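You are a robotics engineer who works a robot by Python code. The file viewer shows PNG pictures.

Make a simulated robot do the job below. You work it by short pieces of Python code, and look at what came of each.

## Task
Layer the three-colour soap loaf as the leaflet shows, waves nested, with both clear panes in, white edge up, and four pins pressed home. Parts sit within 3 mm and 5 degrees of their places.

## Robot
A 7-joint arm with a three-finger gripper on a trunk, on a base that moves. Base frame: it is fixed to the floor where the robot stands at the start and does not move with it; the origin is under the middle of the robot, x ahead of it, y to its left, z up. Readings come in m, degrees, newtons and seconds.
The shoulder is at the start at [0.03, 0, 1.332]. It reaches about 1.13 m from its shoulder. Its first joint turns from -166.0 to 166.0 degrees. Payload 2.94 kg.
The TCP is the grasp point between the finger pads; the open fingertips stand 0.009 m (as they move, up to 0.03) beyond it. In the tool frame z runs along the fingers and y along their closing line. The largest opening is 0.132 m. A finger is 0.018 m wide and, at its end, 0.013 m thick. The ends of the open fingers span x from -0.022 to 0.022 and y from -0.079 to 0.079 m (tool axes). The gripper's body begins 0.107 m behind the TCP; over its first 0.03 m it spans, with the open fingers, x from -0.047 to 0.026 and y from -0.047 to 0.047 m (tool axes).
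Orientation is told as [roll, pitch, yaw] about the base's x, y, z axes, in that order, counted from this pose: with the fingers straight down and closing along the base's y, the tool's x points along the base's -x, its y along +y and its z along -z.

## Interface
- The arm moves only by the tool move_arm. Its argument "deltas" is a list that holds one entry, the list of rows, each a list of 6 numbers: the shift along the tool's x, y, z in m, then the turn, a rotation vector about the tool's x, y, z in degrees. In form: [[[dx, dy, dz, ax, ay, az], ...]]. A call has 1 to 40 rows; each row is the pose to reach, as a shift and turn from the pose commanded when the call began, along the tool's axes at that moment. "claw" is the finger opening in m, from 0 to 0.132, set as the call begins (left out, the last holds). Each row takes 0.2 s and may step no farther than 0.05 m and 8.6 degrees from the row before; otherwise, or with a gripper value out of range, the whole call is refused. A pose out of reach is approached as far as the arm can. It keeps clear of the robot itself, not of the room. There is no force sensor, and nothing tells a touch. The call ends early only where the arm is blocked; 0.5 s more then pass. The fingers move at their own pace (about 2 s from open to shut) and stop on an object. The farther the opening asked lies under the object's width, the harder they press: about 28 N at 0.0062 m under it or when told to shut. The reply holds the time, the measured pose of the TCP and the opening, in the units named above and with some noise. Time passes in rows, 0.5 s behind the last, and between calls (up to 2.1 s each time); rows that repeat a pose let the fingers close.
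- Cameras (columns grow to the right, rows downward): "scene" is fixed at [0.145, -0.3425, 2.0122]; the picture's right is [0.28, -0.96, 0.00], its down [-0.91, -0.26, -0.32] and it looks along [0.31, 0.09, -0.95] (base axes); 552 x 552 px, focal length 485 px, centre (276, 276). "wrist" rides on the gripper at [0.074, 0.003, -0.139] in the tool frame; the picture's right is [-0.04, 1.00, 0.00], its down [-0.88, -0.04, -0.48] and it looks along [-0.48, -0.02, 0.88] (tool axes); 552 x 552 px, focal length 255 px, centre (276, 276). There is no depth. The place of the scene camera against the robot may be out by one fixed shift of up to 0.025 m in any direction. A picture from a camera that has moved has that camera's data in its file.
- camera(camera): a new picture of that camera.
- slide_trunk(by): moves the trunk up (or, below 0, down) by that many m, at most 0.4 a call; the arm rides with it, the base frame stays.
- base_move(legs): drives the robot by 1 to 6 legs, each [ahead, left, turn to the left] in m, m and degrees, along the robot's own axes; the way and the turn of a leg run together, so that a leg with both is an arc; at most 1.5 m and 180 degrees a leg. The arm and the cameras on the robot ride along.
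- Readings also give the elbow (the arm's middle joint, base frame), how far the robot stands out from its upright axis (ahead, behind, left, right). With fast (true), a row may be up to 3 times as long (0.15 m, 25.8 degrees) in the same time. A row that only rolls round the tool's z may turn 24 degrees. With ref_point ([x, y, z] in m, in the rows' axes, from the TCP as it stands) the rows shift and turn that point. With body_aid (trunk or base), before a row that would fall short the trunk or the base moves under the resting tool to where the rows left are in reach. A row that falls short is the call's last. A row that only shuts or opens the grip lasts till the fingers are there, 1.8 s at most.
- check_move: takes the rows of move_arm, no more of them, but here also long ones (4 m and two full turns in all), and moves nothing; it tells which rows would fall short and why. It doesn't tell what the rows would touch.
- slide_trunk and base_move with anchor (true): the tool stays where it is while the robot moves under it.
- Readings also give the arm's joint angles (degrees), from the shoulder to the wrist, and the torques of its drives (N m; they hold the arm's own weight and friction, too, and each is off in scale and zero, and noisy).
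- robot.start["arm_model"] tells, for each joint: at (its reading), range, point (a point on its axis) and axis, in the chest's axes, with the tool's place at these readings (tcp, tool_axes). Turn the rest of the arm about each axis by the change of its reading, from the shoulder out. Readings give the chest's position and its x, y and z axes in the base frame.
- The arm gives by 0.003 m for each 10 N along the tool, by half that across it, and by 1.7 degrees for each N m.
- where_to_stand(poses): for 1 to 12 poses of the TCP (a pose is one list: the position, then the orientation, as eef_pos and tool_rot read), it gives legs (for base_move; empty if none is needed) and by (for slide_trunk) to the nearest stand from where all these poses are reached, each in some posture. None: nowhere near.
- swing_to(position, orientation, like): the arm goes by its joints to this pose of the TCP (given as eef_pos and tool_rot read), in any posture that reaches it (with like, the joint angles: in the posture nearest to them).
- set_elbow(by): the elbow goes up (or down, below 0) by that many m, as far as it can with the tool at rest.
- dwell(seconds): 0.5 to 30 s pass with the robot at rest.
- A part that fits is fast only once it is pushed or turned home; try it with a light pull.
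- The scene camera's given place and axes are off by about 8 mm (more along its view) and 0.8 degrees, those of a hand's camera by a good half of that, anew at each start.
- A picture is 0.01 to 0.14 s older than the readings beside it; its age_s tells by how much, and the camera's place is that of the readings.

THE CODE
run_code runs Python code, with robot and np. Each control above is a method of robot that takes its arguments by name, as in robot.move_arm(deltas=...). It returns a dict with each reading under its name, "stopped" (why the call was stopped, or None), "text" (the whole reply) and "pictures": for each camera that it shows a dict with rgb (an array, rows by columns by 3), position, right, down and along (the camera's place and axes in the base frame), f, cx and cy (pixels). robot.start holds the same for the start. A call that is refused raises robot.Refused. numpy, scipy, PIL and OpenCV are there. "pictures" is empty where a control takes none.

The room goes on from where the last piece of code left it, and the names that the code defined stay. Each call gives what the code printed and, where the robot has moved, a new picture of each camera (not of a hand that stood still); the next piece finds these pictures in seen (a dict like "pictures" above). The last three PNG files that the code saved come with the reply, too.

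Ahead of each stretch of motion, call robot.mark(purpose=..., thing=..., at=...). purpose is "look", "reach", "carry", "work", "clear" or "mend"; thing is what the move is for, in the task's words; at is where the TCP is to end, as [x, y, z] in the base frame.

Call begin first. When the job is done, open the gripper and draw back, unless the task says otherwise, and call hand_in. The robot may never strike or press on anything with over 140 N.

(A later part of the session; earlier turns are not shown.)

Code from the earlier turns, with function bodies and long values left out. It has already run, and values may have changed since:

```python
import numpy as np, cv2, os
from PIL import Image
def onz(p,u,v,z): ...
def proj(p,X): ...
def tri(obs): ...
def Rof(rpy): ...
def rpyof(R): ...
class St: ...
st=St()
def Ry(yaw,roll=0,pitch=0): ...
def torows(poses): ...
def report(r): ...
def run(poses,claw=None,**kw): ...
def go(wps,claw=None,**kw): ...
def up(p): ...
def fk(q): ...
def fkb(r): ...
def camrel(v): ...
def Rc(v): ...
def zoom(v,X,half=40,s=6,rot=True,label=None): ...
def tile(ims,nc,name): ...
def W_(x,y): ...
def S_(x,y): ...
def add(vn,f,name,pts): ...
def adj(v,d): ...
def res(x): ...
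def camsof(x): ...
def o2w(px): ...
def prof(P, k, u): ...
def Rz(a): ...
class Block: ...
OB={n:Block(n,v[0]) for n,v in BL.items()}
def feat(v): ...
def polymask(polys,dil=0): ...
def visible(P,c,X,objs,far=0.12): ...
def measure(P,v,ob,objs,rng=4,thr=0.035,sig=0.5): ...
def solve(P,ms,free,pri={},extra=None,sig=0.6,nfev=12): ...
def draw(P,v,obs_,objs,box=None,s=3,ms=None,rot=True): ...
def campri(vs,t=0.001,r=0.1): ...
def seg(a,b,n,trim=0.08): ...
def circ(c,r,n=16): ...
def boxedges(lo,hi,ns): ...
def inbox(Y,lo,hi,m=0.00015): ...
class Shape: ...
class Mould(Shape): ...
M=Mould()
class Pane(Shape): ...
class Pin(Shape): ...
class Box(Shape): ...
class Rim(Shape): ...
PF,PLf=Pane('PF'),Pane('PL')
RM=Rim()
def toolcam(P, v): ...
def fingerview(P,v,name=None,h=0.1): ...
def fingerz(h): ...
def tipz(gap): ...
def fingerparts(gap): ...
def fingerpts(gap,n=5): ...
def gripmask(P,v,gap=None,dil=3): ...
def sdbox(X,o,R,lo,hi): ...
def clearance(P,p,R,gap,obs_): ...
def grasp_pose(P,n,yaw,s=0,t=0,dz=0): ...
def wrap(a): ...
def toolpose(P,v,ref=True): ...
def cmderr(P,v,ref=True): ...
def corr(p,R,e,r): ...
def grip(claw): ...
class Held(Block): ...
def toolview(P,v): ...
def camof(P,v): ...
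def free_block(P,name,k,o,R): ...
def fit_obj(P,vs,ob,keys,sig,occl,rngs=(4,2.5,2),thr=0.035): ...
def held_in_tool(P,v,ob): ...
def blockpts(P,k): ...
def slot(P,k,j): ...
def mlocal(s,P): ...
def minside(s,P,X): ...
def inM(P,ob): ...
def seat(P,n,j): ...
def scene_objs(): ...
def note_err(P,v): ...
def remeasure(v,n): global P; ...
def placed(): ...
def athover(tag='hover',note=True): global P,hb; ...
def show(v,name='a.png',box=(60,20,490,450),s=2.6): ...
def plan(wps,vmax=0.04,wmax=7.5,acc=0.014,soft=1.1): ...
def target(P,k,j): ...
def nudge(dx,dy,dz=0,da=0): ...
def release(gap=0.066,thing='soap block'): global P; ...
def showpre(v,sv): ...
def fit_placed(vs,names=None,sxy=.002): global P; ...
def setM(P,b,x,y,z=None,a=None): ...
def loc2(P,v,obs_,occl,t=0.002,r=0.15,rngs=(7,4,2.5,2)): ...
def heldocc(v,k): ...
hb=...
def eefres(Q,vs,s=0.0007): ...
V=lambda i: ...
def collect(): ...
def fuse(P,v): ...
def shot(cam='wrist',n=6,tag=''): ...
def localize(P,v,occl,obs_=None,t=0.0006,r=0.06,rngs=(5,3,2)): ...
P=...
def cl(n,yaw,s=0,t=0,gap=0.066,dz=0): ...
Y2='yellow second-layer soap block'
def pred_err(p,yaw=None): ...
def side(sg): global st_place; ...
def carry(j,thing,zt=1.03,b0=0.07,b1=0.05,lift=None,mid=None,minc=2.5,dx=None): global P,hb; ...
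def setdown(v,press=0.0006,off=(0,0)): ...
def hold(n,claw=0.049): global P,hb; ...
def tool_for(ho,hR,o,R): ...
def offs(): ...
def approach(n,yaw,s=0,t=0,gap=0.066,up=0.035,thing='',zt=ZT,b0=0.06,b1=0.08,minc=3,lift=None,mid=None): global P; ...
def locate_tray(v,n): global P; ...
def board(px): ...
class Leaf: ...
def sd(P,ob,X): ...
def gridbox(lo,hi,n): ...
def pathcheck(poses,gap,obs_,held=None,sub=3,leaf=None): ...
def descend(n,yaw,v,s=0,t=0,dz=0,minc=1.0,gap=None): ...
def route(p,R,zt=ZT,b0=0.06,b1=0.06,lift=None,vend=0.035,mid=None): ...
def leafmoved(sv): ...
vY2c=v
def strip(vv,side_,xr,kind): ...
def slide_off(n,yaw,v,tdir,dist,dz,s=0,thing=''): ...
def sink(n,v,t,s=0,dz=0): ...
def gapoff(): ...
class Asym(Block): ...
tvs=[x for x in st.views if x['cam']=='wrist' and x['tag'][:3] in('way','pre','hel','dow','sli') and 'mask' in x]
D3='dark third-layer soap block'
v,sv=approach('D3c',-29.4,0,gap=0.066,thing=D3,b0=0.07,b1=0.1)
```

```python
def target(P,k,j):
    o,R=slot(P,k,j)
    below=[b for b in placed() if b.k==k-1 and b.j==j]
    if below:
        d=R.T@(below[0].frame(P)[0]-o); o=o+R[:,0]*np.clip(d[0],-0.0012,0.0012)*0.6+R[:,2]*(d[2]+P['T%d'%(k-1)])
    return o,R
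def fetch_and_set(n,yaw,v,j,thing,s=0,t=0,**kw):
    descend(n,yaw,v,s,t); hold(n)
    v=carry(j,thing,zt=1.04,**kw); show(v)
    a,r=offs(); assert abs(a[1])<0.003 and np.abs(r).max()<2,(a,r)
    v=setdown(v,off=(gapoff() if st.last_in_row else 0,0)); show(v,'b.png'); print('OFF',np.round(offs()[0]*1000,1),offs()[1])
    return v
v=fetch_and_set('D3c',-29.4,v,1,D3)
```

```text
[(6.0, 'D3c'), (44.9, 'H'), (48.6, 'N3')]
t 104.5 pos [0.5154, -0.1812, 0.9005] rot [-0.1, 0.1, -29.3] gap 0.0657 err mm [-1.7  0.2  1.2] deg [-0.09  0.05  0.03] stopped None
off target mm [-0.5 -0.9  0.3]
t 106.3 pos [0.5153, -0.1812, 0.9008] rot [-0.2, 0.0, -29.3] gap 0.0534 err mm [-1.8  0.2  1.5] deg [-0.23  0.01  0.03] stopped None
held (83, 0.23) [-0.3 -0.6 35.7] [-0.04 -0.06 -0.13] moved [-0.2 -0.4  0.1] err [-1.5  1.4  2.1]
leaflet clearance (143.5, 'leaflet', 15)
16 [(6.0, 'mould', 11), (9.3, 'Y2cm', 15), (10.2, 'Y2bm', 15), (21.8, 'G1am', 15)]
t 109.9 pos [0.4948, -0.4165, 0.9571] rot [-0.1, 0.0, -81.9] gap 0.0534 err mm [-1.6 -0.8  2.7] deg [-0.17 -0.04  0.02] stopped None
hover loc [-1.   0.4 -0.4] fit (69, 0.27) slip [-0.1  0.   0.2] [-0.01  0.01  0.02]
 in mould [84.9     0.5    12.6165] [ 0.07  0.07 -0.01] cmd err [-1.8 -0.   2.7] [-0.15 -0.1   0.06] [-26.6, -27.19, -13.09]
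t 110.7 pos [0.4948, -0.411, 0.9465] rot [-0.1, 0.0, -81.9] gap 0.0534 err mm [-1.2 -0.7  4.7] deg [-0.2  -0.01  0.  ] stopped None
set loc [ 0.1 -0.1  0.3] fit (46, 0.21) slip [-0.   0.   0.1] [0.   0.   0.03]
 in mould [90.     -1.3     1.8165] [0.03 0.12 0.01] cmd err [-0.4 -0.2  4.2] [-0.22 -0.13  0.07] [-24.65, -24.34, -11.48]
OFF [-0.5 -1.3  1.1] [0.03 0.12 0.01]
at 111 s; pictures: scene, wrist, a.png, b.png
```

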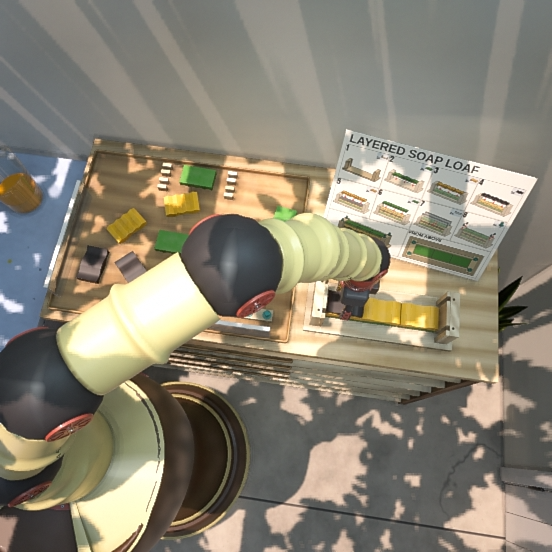

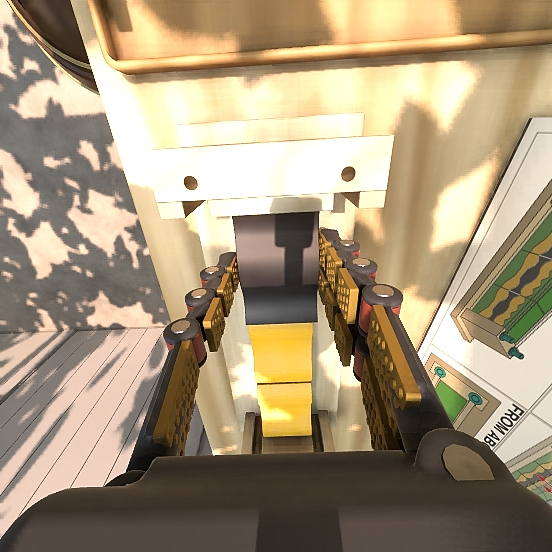

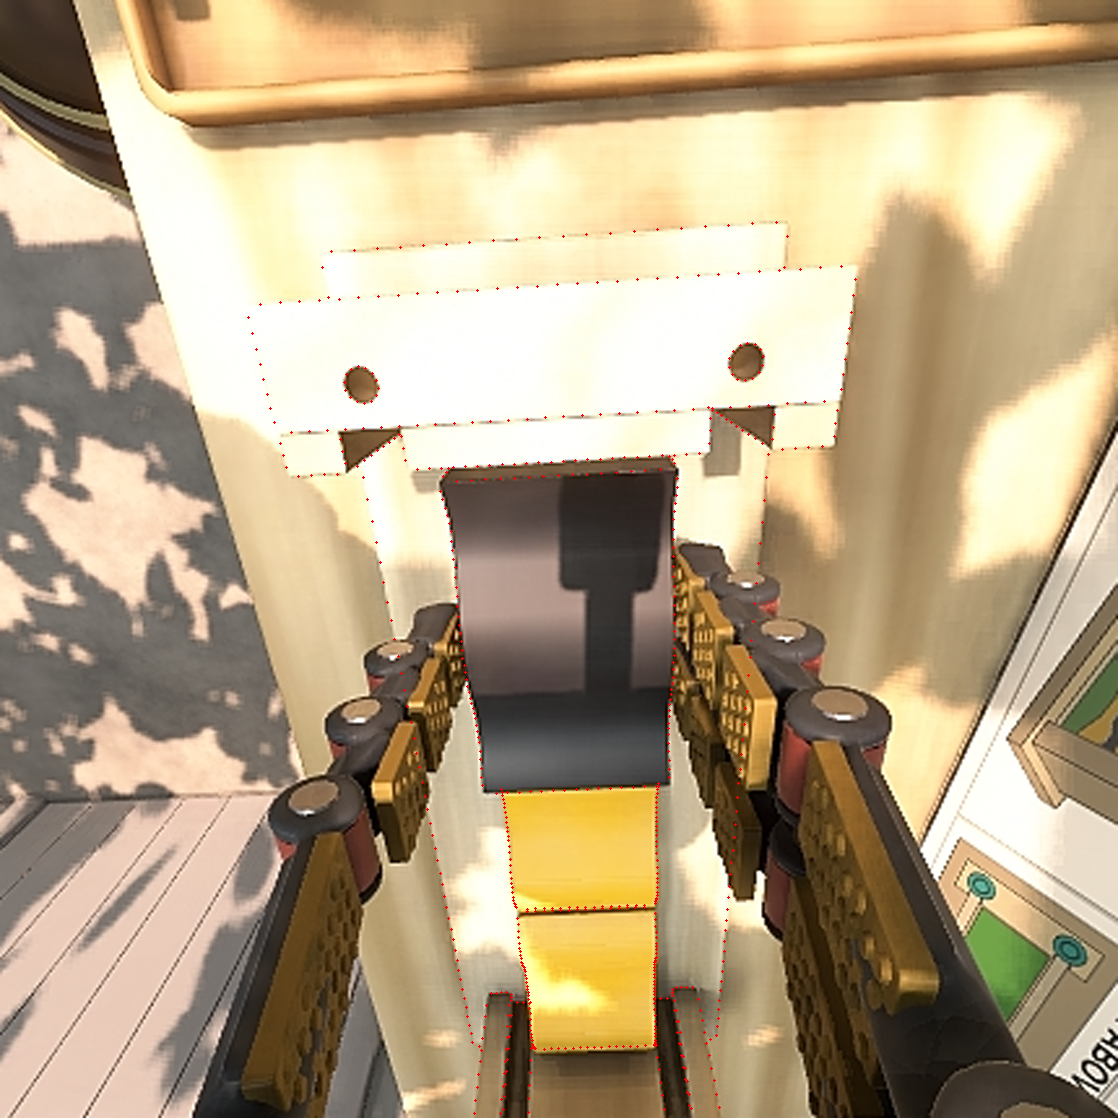

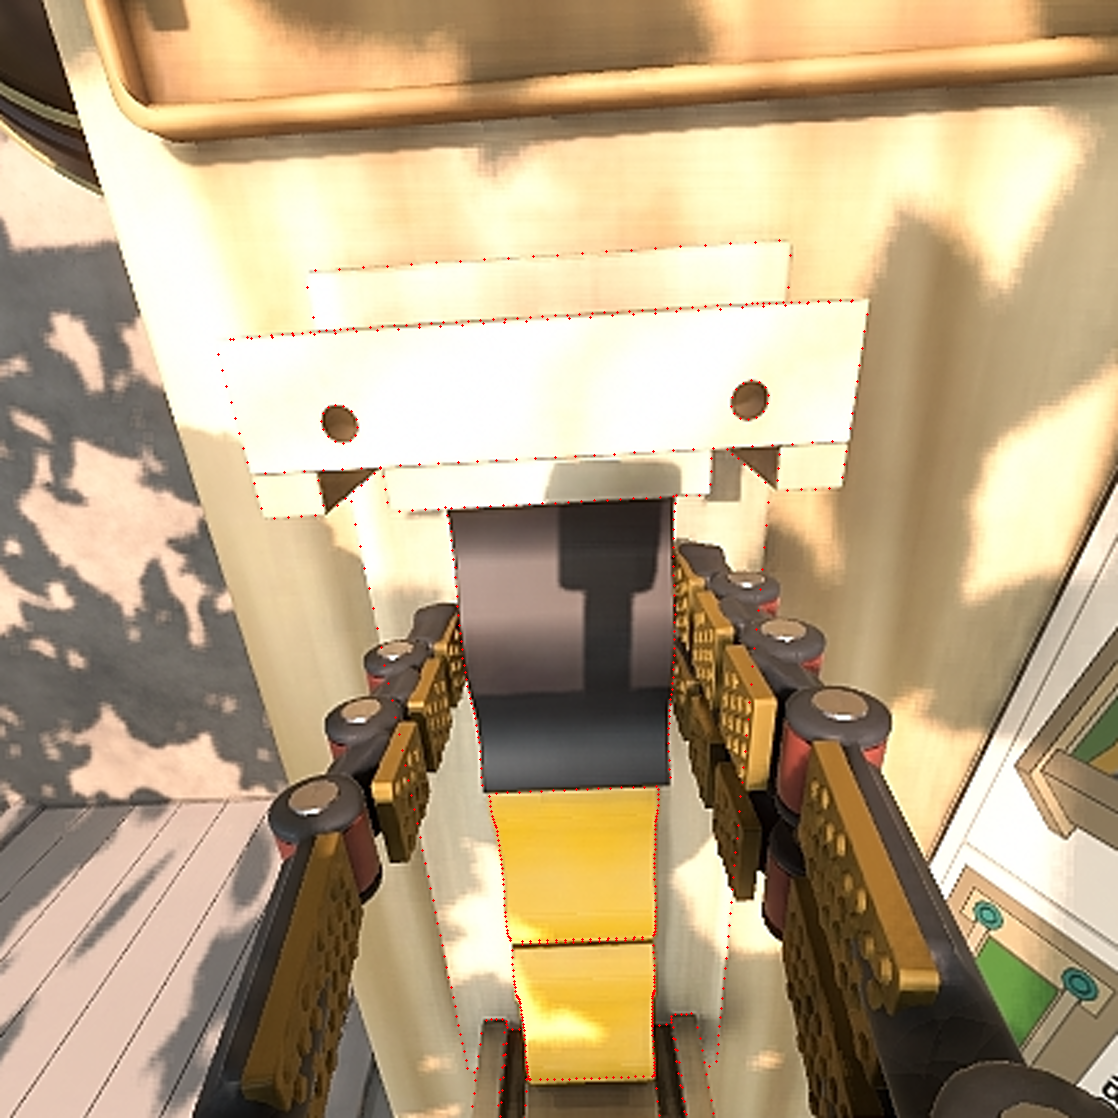

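```python
v=nudge(0.0004,0.0012,0.0010); print('OFF',np.round(offs()[0]*1000,1),offs()[1])
```

```text
t 111.1 pos [0.4943, -0.4107, 0.9461] rot [0.0, 0.0, -81.9] gap 0.0534 err mm [-0.5 -0.7  3.3] deg [-0.19 -0.11  0.  ] stopped None
nudge loc [-0.6  0.5 -0.6] fit (45, 0.22) slip [-0.  0.  0.] [-0.    0.   -0.01]
 in mould [90.1    -0.7     1.7165] [-0.04  0.19 -0.  ] cmd err [ 0.3 -0.4  3.1] [-0.27 -0.2   0.01] [-25.36, -23.81, -10.88]
OFF [-0.4 -0.7  1.1] [-0.04  0.19 -0.  ]
at 111 s; pictures: scene, wrist
```

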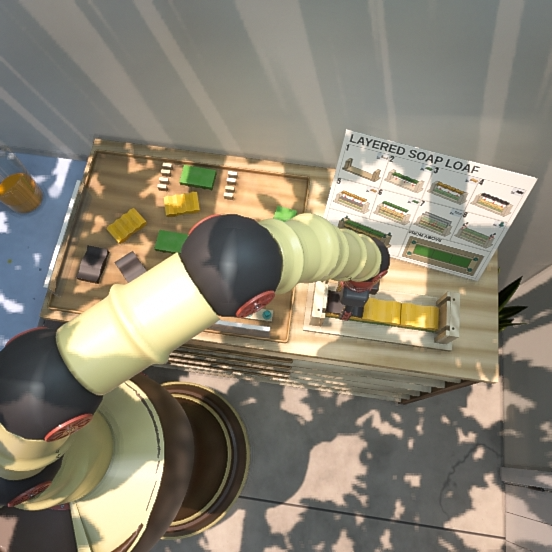

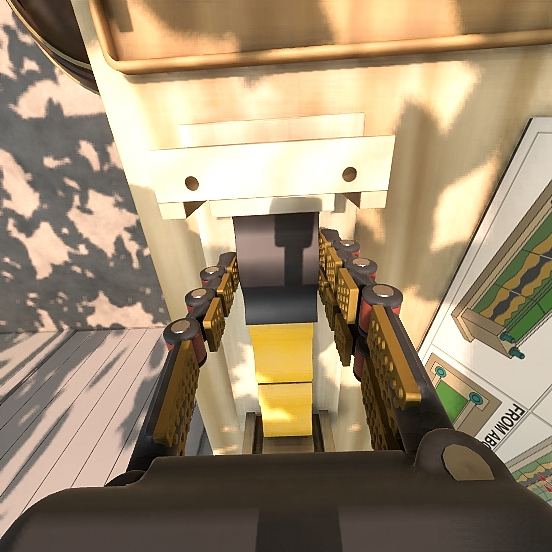

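```python
release(thing=D3)
v,sv=approach('D3b',-127.3,0,gap=0.066,thing=D3)
locate_tray(v,'D3b'); showpre(v,sv)
```

```text
t 111.9 pos [0.4926, -0.4112, 0.9444] rot [-0.1, 0.0, -81.9] gap 0.066 err mm [-2.2 -1.2  1.6] deg [-0.2  -0.01  0.  ] stopped None
released D3c loc [-0.  -0.2  0.2] (87, 0.35) [90.3     0.1     0.4165] [ 0.    0.   -0.11] cmd err [-1.2 -0.9  2. ]
leaflet clearance (136.5, 'leaflet', 0)
20 [(5.7, 'D3cm', 0), (7.5, 'Y2cm', 0), (17.7, 'mould', 2), (20.7, 'D3b', 19)]
t 116.9 pos [0.4415, 0.119, 0.9358] rot [0.1, 0.2, -127.5] gap 0.066 err mm [-2.5 -0.   1. ] deg [-0.3  -0.12 -0.11] stopped None
loc [ 0.1  0.3 -0.1]
D3b shift mm [ 0.  -0.2] deg 0.06 fit (123, 0.3) cmd err [-2.  -0.7  1.3] [-0.38 -0.24 -0.13]
at 117 s; pictures: scene, wrist, a.png, b.png
```

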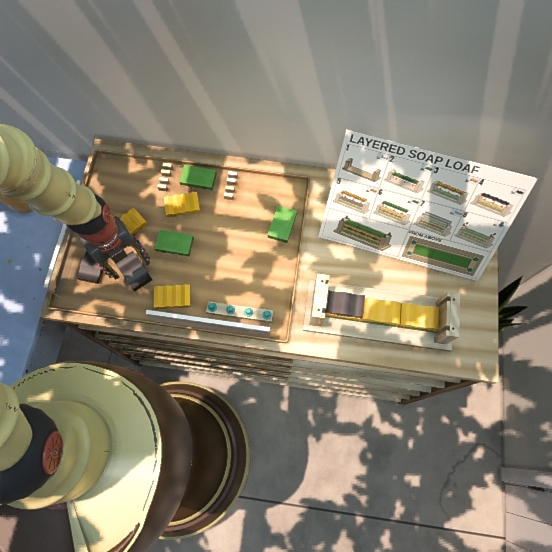

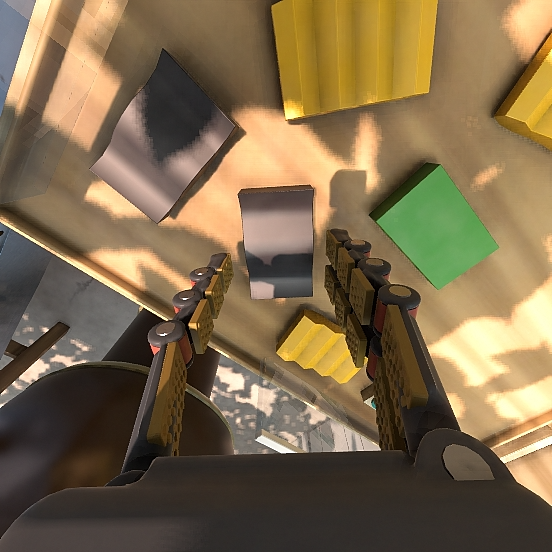

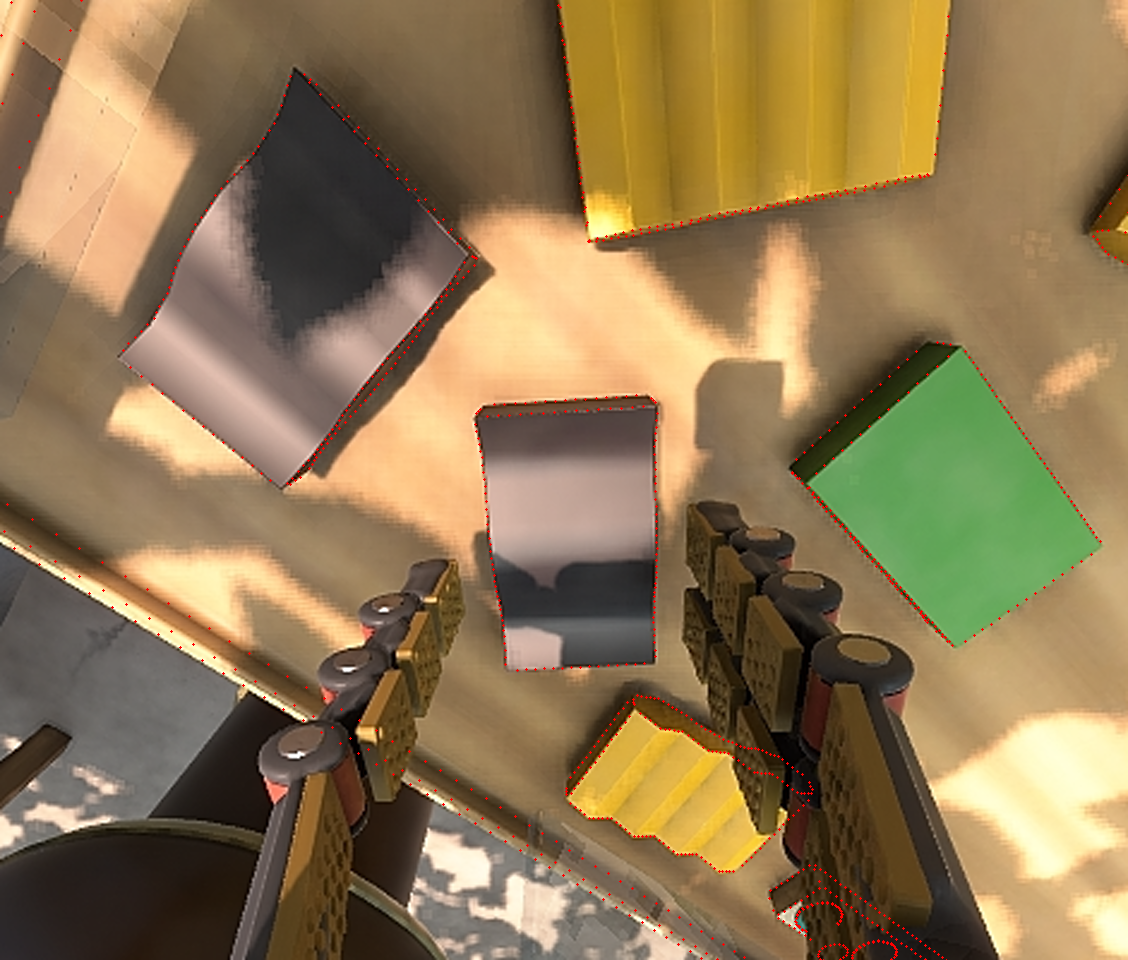

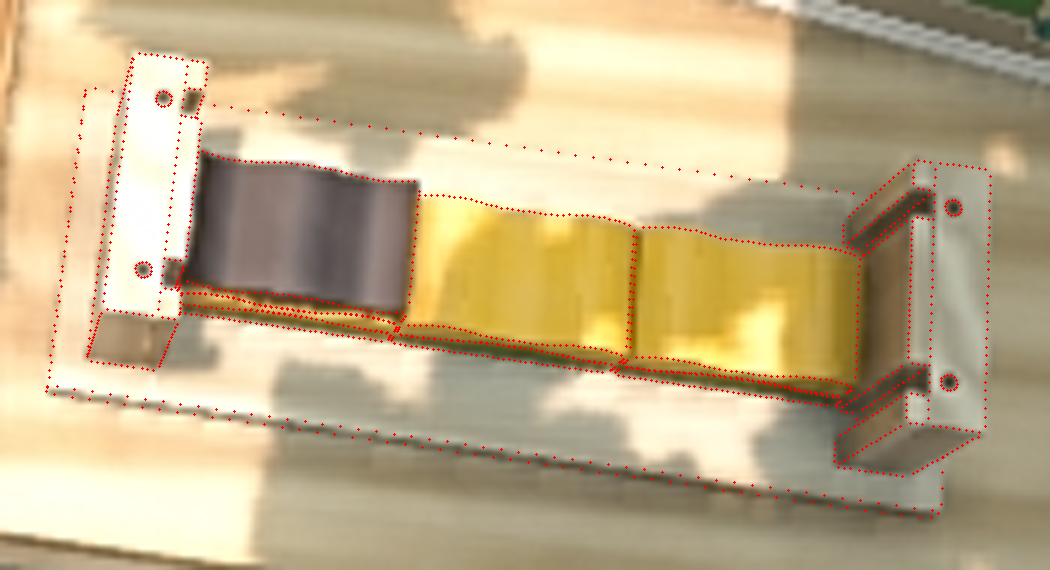

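```python
def fetch_and_set(n,yaw,v,j,thing,s=0,t=0,**kw):
    descend(n,yaw,v,s,t); hold(n)
    return bring(j,thing,**kw)
def bring(j,thing,**kw):
    v=carry(j,thing,zt=1.04,**kw); show(v)
    a,r=offs(); assert abs(a[1])<0.003 and np.abs(r).max()<2,(a,r)
    v=setdown(v,press=0.0008,off=(gapoff() if st.last_in_row else 0,0.0006)); show(v,'b.png'); print('OFF',np.round(offs()[0]*1000,1),offs()[1])
    return v
v=fetch_and_set('D3b',-127.3,v,0,D3)
```

```text
[(6.0, 'D3b'), (23.9, 'G5c'), (39.0, 'D3a')]
t 118.3 pos [0.442, 0.1183, 0.8998] rot [0.0, 0.0, -127.0] gap 0.066 err mm [-2.2 -0.7  0.1] deg [-0.39 -0.17  0.17] stopped None
off target mm [-0.2 -0.1 -0.4]
t 119.9 pos [0.4422, 0.1186, 0.9] rot [-0.1, -0.1, -127.0] gap 0.0536 err mm [-2.  -0.4  0.3] deg [-0.41 -0.03  0.17] stopped None
held (87, 0.27) [-1.4 -0.5 34.8] [-0.13  0.04  0.38] moved [-0.8  0.3  0.1] err [-1.6  0.5  0.7]
leaflet clearance (131.1, 'leaflet', 22)
23 [(5.1, 'D3cm', 22), (9.8, 'Y2bm', 22), (10.4, 'Y2am', 22), (13.0, 'Y2cm', 22)]
t 125.5 pos [0.5074, -0.5026, 0.9558] rot [-0.1, 0.2, -82.4] gap 0.0536 err mm [-1.1 -0.1  3.1] deg [-0.07  0.05 -0.31] stopped None
hover loc [-0.9 -0.1 -0.5] fit (87, 0.27) slip [-0.1 -0.1  0.1] [-0.02  0.03  0.15]
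 in mould [-4.4    -0.7    11.7165] [-0.01 -0.2  -0.5 ] cmd err [-0.4 -0.5  2.3] [-0.01 -0.17 -0.29] [-29.07, -28.68, -14.96]
t 126.6 pos [0.5054, -0.4992, 0.9455] rot [0.2, -0.1, -81.7] gap 0.0536 err mm [-1.5 -1.1  5.1] deg [-0.19 -0.3   0.04] stopped None
set loc [ 0.6  0.4 -0.2] fit (69, 0.23) slip [-0.1 -0.2  0. ] [-0.   -0.07  0.09]
 in mould [0.     0.3    1.9165] [-0.05  0.28  0.25] cmd err [-0.4 -0.5  4.8] [-0.24 -0.28  0.06] [-27.16, -24.68, -12.14]
OFF [-0.2  0.3  1.5] [-0.05  0.28  0.25]
at 127 s; pictures: scene, wrist, a.png, b.png
```

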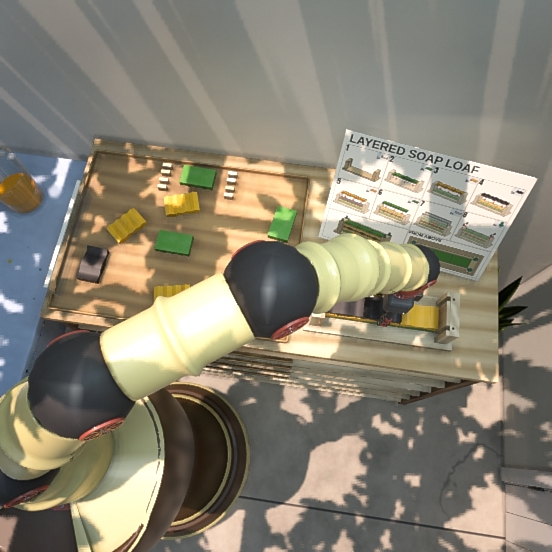

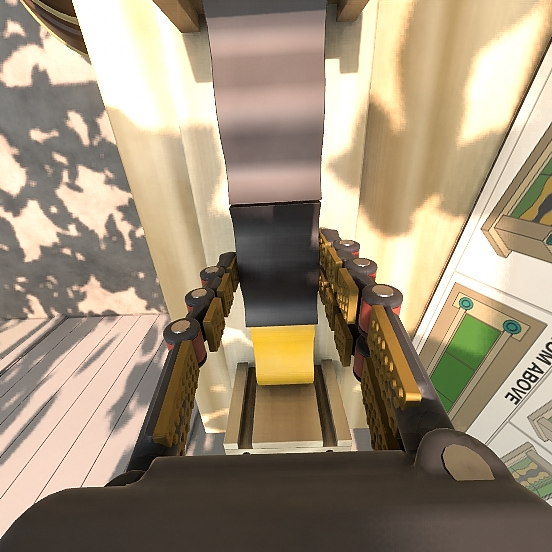

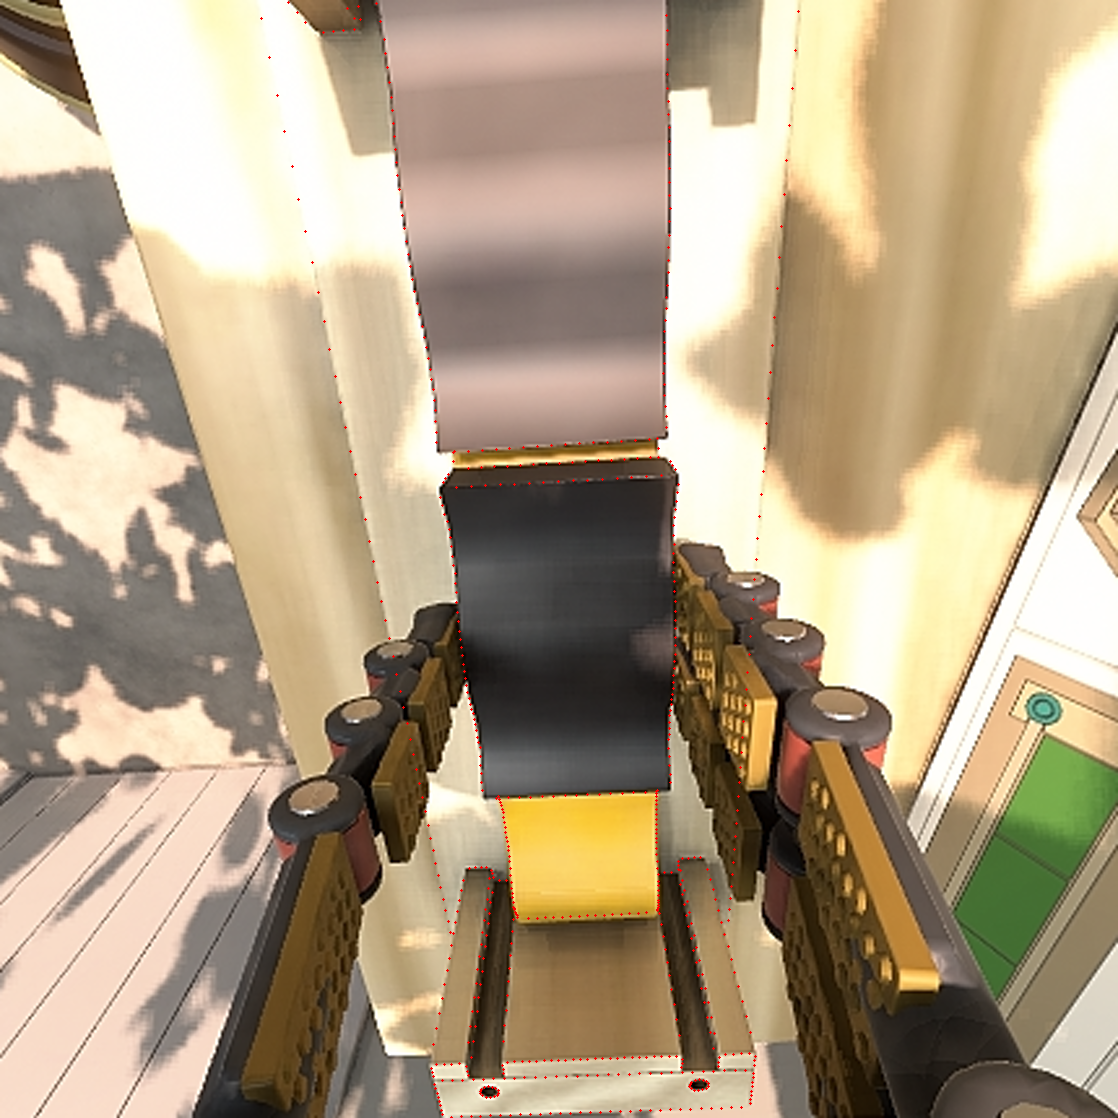

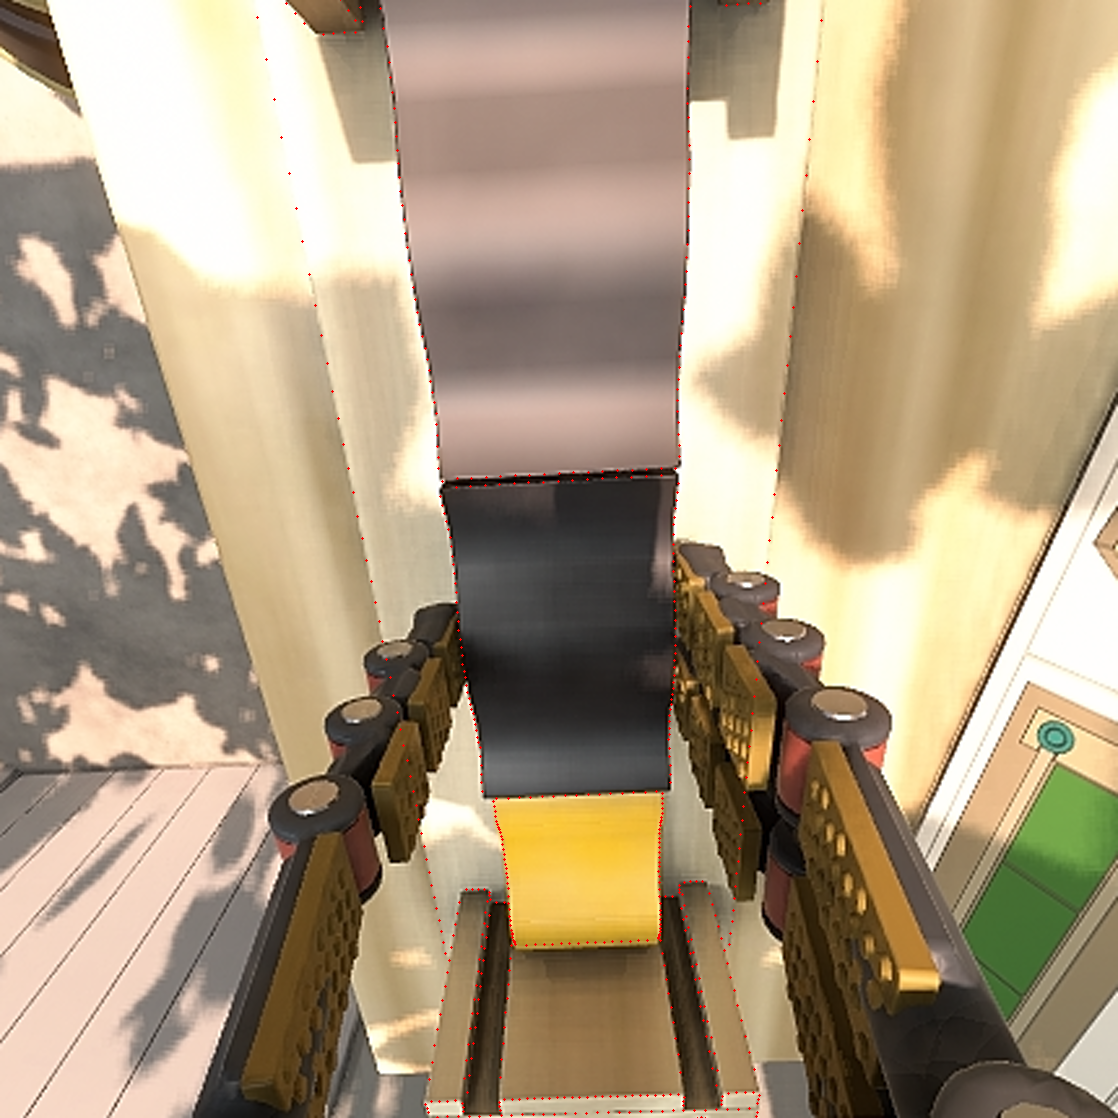

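```python
def release(gap=0.066,thing='soap block'):
    global P
    n=st.held; robot.mark(purpose='clear',thing=thing,at=[float(x) for x in st.p+[0,0,0.08]])
    grip(gap); st.held=None
    v=shot('wrist',6,'rel '+n); v['mask']=gripmask(P,v,None,2)
    o,R=hb.frame(P); zt_=target(P,OB[n].k,st.j)[0][2]; b=seat(P,n,st.j); P[b.name+'x'],P[b.name+'y']=o[:2]; P[b.name+'z']=0.5*(zt_+o[2])
    P=localize(P,v,[M]+placed(),[M]+[x for x in placed() if x is not b])
    P=fit_obj(P,[v],b,'xyza',[.002,.002,.001,.02],[M]+placed(),rngs=(3,2))
    a,r=inM(P,b); print('released',n,'loc',localize.d,fit_obj.q,np.round(a-[0,0,sum(P['T%d'%i] for i in range(1,b.k))*1000],1),r,'cmd err',np.round(note_err(P,v)[0]*1000,1))
    return v
vr=release(thing=D3)
print(cl('D3a',4,0,-0.001,0.062))
v,sv=approach('D3a',4,0,-0.002,gap=0.062,thing=D3,up=0.04)
locate_tray(v,'D3a'); showpre(v,sv)
```

```text
t 127.7 pos [0.5059, -0.4975, 0.9413] rot [0.1, 0.0, -81.7] gap 0.0659 err mm [-1.   0.6  0.9] deg [-0.1  -0.19  0.04] stopped None
released D3b loc [-0.  -0.   0.4] (109, 0.26) [-0.2  0.3  1.5] [0.   0.   0.13] cmd err [-1.   0.3  1.8]
[(3.0, 'D3a'), (6.6, 'PL'), (32.5, 'rim')]
leaflet clearance (123.3, 'leaflet', 0)
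24 [(5.9, 'D3bm', 1), (6.0, 'PL', 21), (6.2, 'Y2bm', 0), (18.9, 'G1cm', 0)]
t 133.5 pos [0.43, 0.2208, 0.9381] rot [0.0, -0.1, 3.9] gap 0.0616 err mm [-2.  -0.7 -1.9] deg [-0.33 -0.05 -0.05] stopped None
loc [-0.3 -0.1  0.7]
D3a shift mm [ 0.1 -0.8] deg 0.23 fit (123, 0.29) cmd err [-1.6  0.2  0.4] [-0.04 -0.08  0.08]
at 134 s; pictures: scene, wrist, a.png, b.png
```

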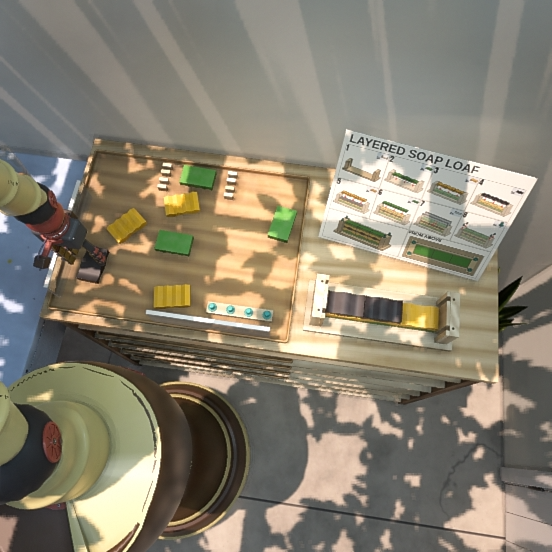

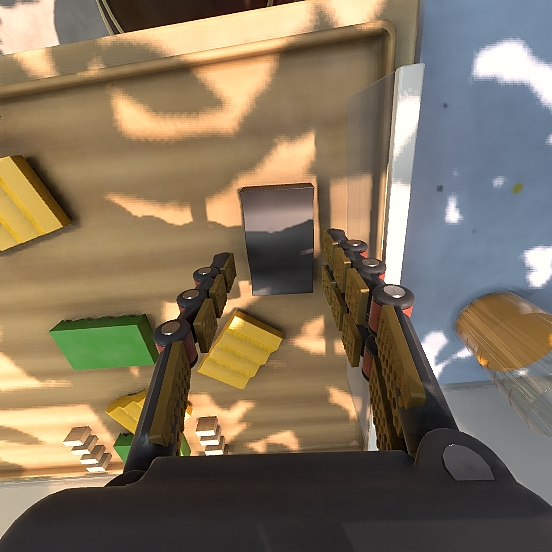

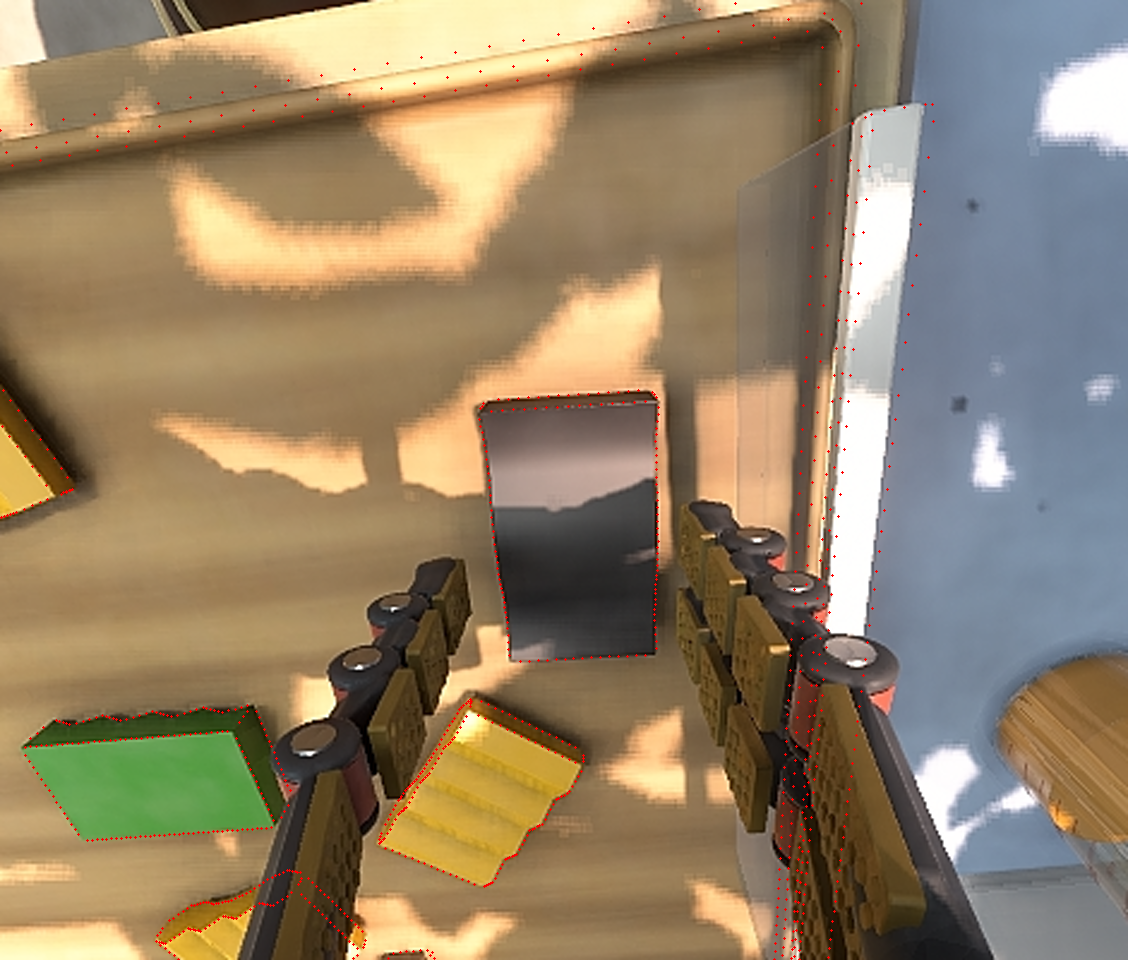

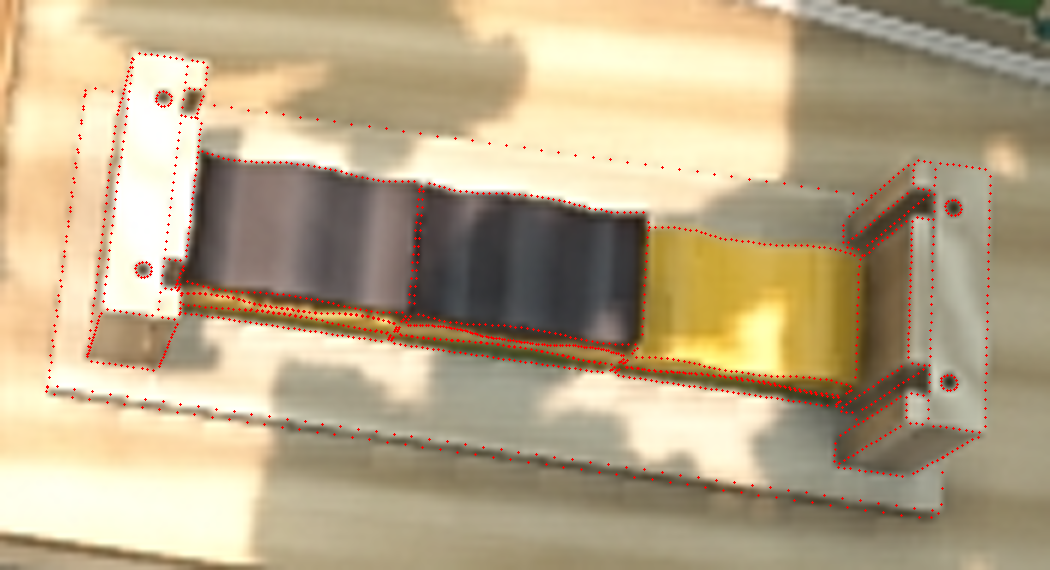

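```python
vD3a=v
PLf.full=True
ks_=['PLx','PLy','PLz','PLa']
P['PH']=0.084
for rng in(6,3,2):
    ms=[m for x in(vD3a,V(6),V(8),V(4),vY2c) for m in [measure(P,x,PLf,[PLf,RM],rng,thr=0.03)] if m]
    P=solve(P,ms,ks_,{k:(P[k],0.003 if k[-1]!='a' else 0.03) for k in ks_},nfev=6)
PLf.full=False
print({k:round(P[k]*1000,1) for k in ks_},cl('D3a',np.degrees(P['D3aa']),0,-0.001,0.062))
Image.fromarray(draw(P,vD3a,[PLf],[PLf],(300,40,460,460),2.6,rot=False)).save('c.png')
assert cl('D3a',np.degrees(P['D3aa']),0,-0.001,0.062)[1][0]>5
for n in('D3c',): P[OB[n].name+'z']+=0.0008
_t0=target
def target(P,k,j):
    o,R=_t0(P,k,j); return o+[0,0,{3:0.001}.get(k,0.0004)],R
v=fetch_and_set('D3a',4,vD3a,-1,D3,t=-0.001,lift=(0.002,-0.018),b0=0.05)
```

```text
{'PLx': np.float64(469.4), 'PLy': np.float64(292.2), 'PLz': np.float64(950.0), 'PLa': np.float64(141.7)} [(3.0, 'D3a'), (6.1, 'PL'), (33.3, 'rim')]
[(3.0, 'D3a'), (6.1, 'PL'), (33.3, 'rim')]
t 135.0 pos [0.4301, 0.2209, 0.8994] rot [-0.2, 0.2, 4.3] gap 0.0616 err mm [-1.4 -0.8 -1.1] deg [-0.33  0.14  0.04] stopped None
off target mm [ 0.4 -0.9 -0.8]
t 136.4 pos [0.4299, 0.2212, 0.8999] rot [-0.2, 0.2, 4.3] gap 0.0537 err mm [-1.6 -0.5 -0.6] deg [-0.33  0.14  0.04] stopped None
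held (84, 0.26) [ 1.1 -0.5 35.2] [ 0.08 -0.08  0.12] moved [-0.3 -0.8 -0.1] err [-1.   0.9  0.1]
leaflet clearance (128.9, 'leaflet', 25)
26 [(5.3, 'mould', 24), (9.8, 'D3bm', 25), (11.2, 'PL', 0), (28.9, 'Y2am', 25)]
t 142.8 pos [0.52, -0.5867, 0.9741] rot [-0.2, 0.3, -81.5] gap 0.0537 err mm [-0.5  0.7  2.4] deg [-0.02  0.07  0.45] stopped None
hover loc [-0.1 -0.4 -0.6] fit (84, 0.27) slip [-0.  0. -0.] [ 0.   -0.05 -0.04]
 in mould [-86.9     -1.      30.7165] [ 0.05 -0.16  0.43] cmd err [-0.   0.2  2.6] [-0.01 -0.09  0.4 ] [-31.54, -30.5, -16.68]
t 144.1 pos [0.5172, -0.5911, 0.9455] rot [-0.2, 0.0, -82.0] gap 0.0537 err mm [-2.5  0.1  4.1] deg [-0.21  0.07  0.24] stopped None
set loc [ 0.2  0.2 -0.2] fit (68, 0.27) slip [-0.1  0.1  0.1] [ 0.02 -0.01 -0.21]
 in mould [-90.8      0.8      2.2165] [-0.03  0.11  0.12] cmd err [-0.7  0.1  4.6] [-0.18 -0.18  0.22] [-31.41, -29.7, -16.04]
OFF [-0.8  0.8  1. ] [-0.03  0.11  0.12]
at 144 s; pictures: scene, wrist, c.png, a.png, b.png
```

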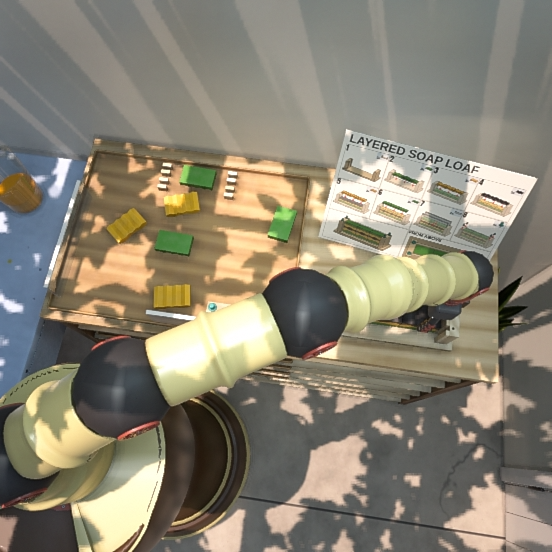

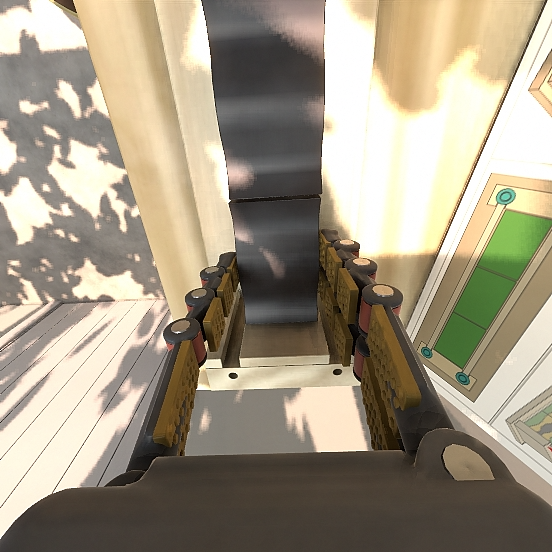

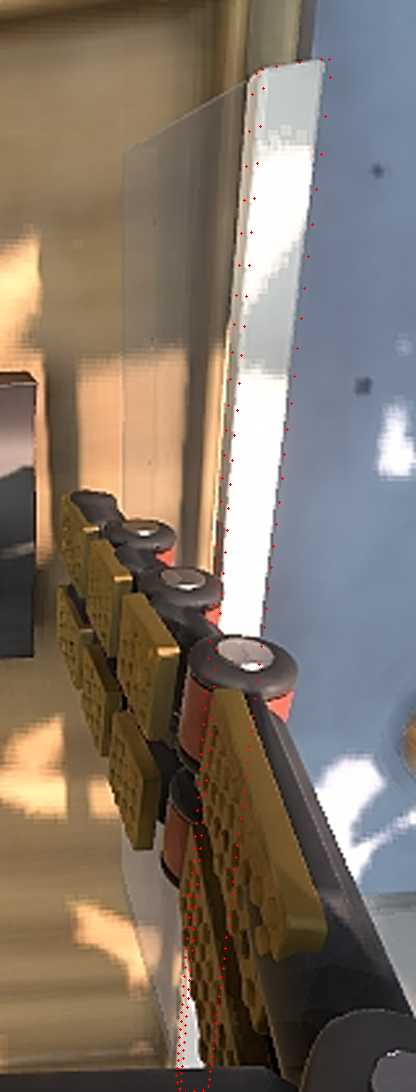

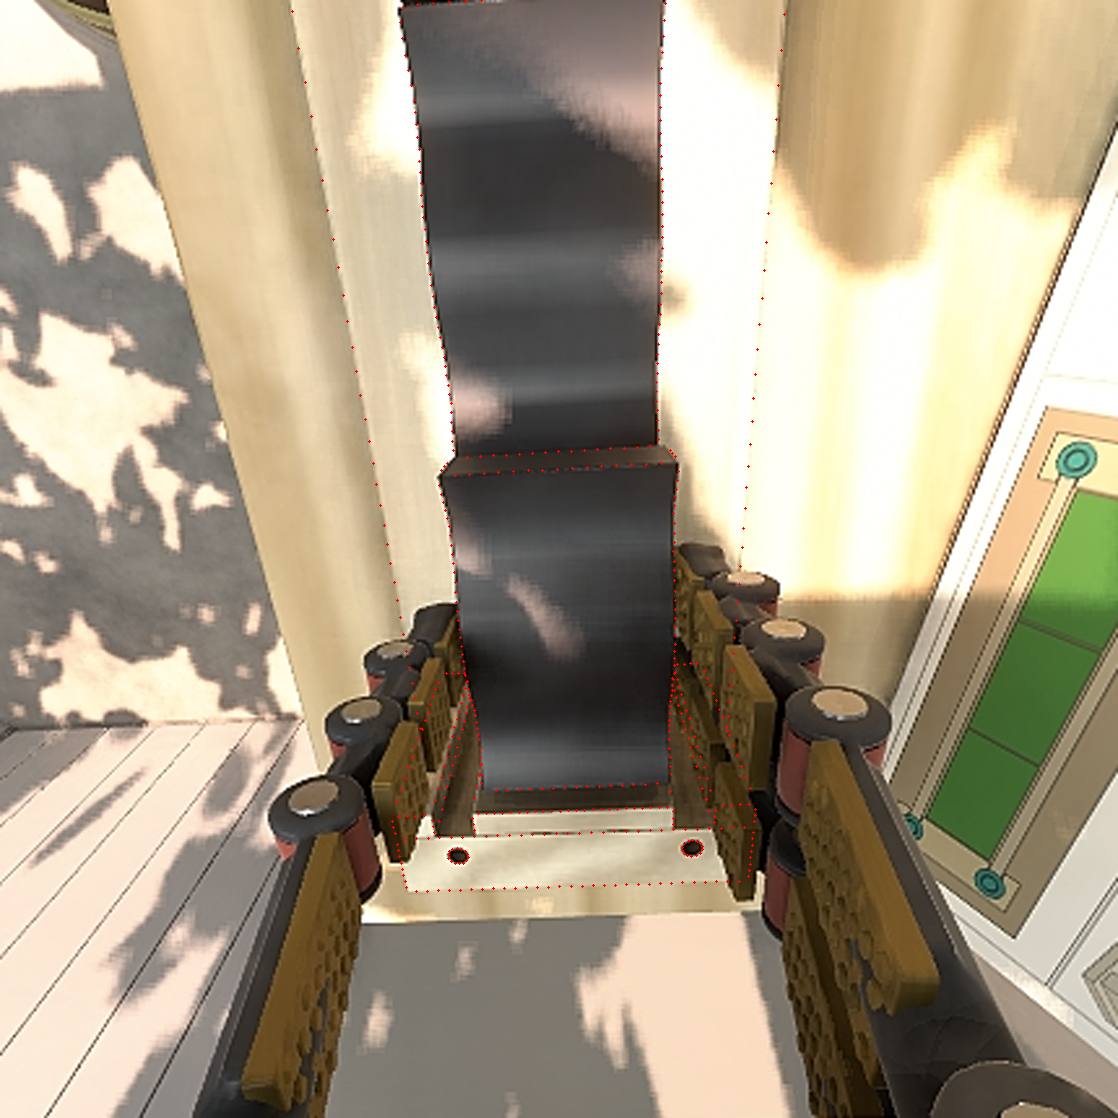

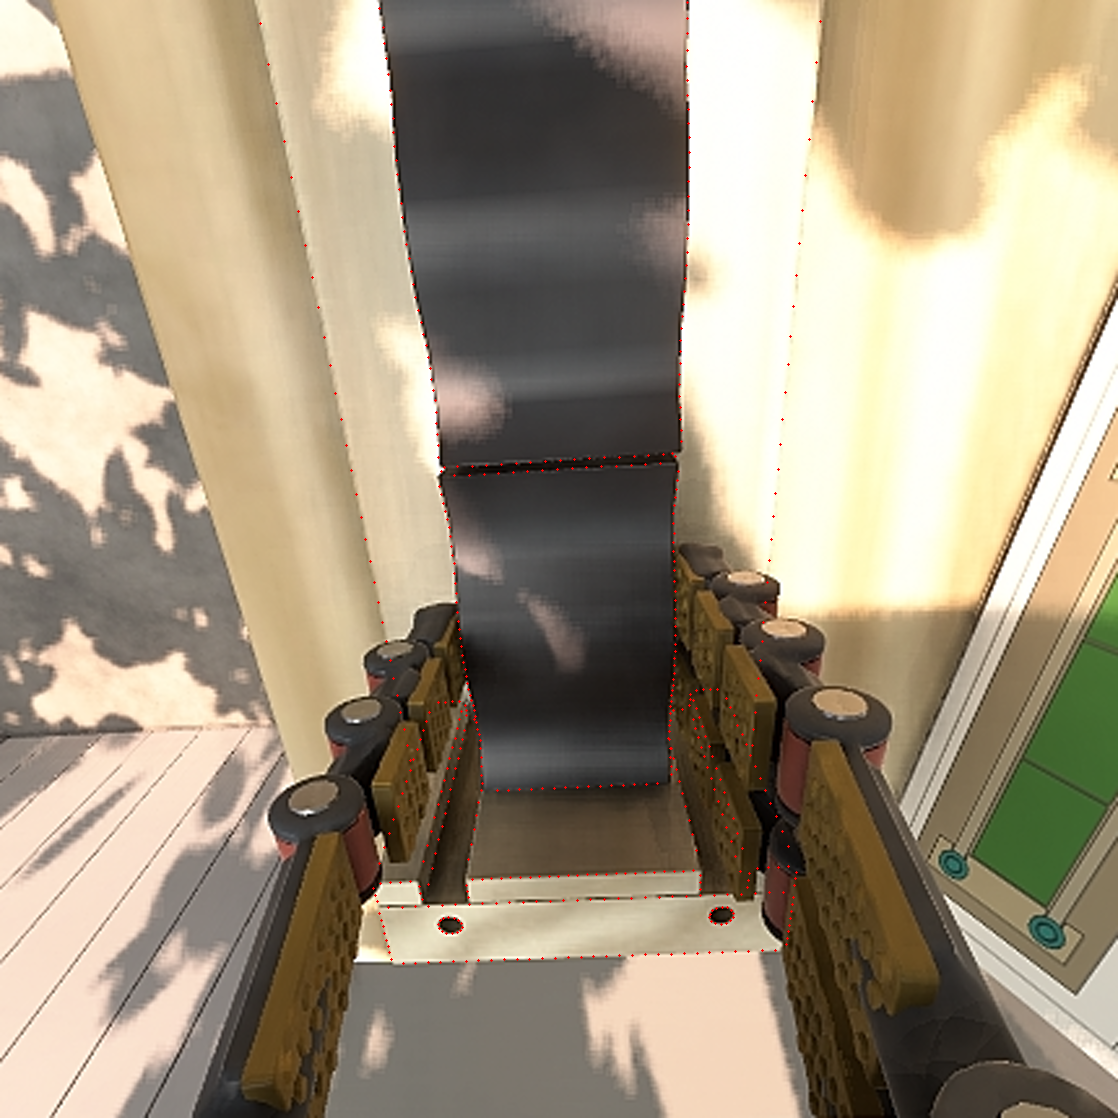

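```python
v=nudge(0.0008,-0.0006,-0.0004); print('OFF',np.round(offs()[0]*1000,1),offs()[1])
a,r=offs(); assert np.abs(a[:2]).max()<0.0012
vr=release(thing=D3)
Y4='yellow fourth-layer soap block'
for s in(0,-0.006,-0.012):
    print(s,cl('Y4c',-70.2,s,0,0.066),cl('Y4c',-70.2,s,0.001,0.062))
print(cl('Y4b',-63.3),cl('Y4a',-31.2))
```

```text
t 144.5 pos [0.5194, -0.5922, 0.9469] rot [-0.2, 0.0, -82.0] gap 0.0537 err mm [-0.8 -1.9  5.9] deg [-0.21  0.07  0.24] stopped None
nudge loc [-0.7  0.7 -0.7] fit (67, 0.3) slip [-0.1 -0.   0.1] [ 0.02 -0.   -0.11]
 in mould [-90.7      0.3      2.0165] [0.03 0.18 0.07] cmd err [-0.5 -0.5  4.7] [-0.26 -0.14  0.27] [-29.83, -27.85, -15.7]
OFF [-0.7  0.3  0.7] [0.03 0.18 0.07]
t 145.7 pos [0.518, -0.5913, 0.9438] rot [-0.2, 0.0, -82.0] gap 0.0659 err mm [-2.2 -1.   2.8] deg [-0.21  0.07  0.24] stopped None
released D3a loc [ 1.   0.4 -0. ] (109, 0.22) [-90.9   0.    1.6] [ 0.    0.   -0.05] cmd err [-0.6  0.2  2.5]
0 [(4.6, 'PF'), (6.0, 'Y4c'), (23.9, 'rim')] [(3.0, 'Y4c'), (7.6, 'PF'), (26.9, 'rim')]
-0.006 [(5.8, 'PF'), (6.0, 'Y4c'), (25.1, 'rim')] [(3.0, 'Y4c'), (8.8, 'PF'), (28.1, 'rim')]
-0.012 [(6.0, 'Y4c'), (7.1, 'PF'), (26.3, 'rim')] [(3.0, 'Y4c'), (9.8, 'PF'), (29.3, 'rim')]
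[(6.0, 'Y4b'), (9.8, 'G5a'), (18.7, 'K3')] [(6.0, 'Y4a'), (42.8, 'G5c'), (59.6, 'PL')]
at 146 s; pictures: scene, wrist
```

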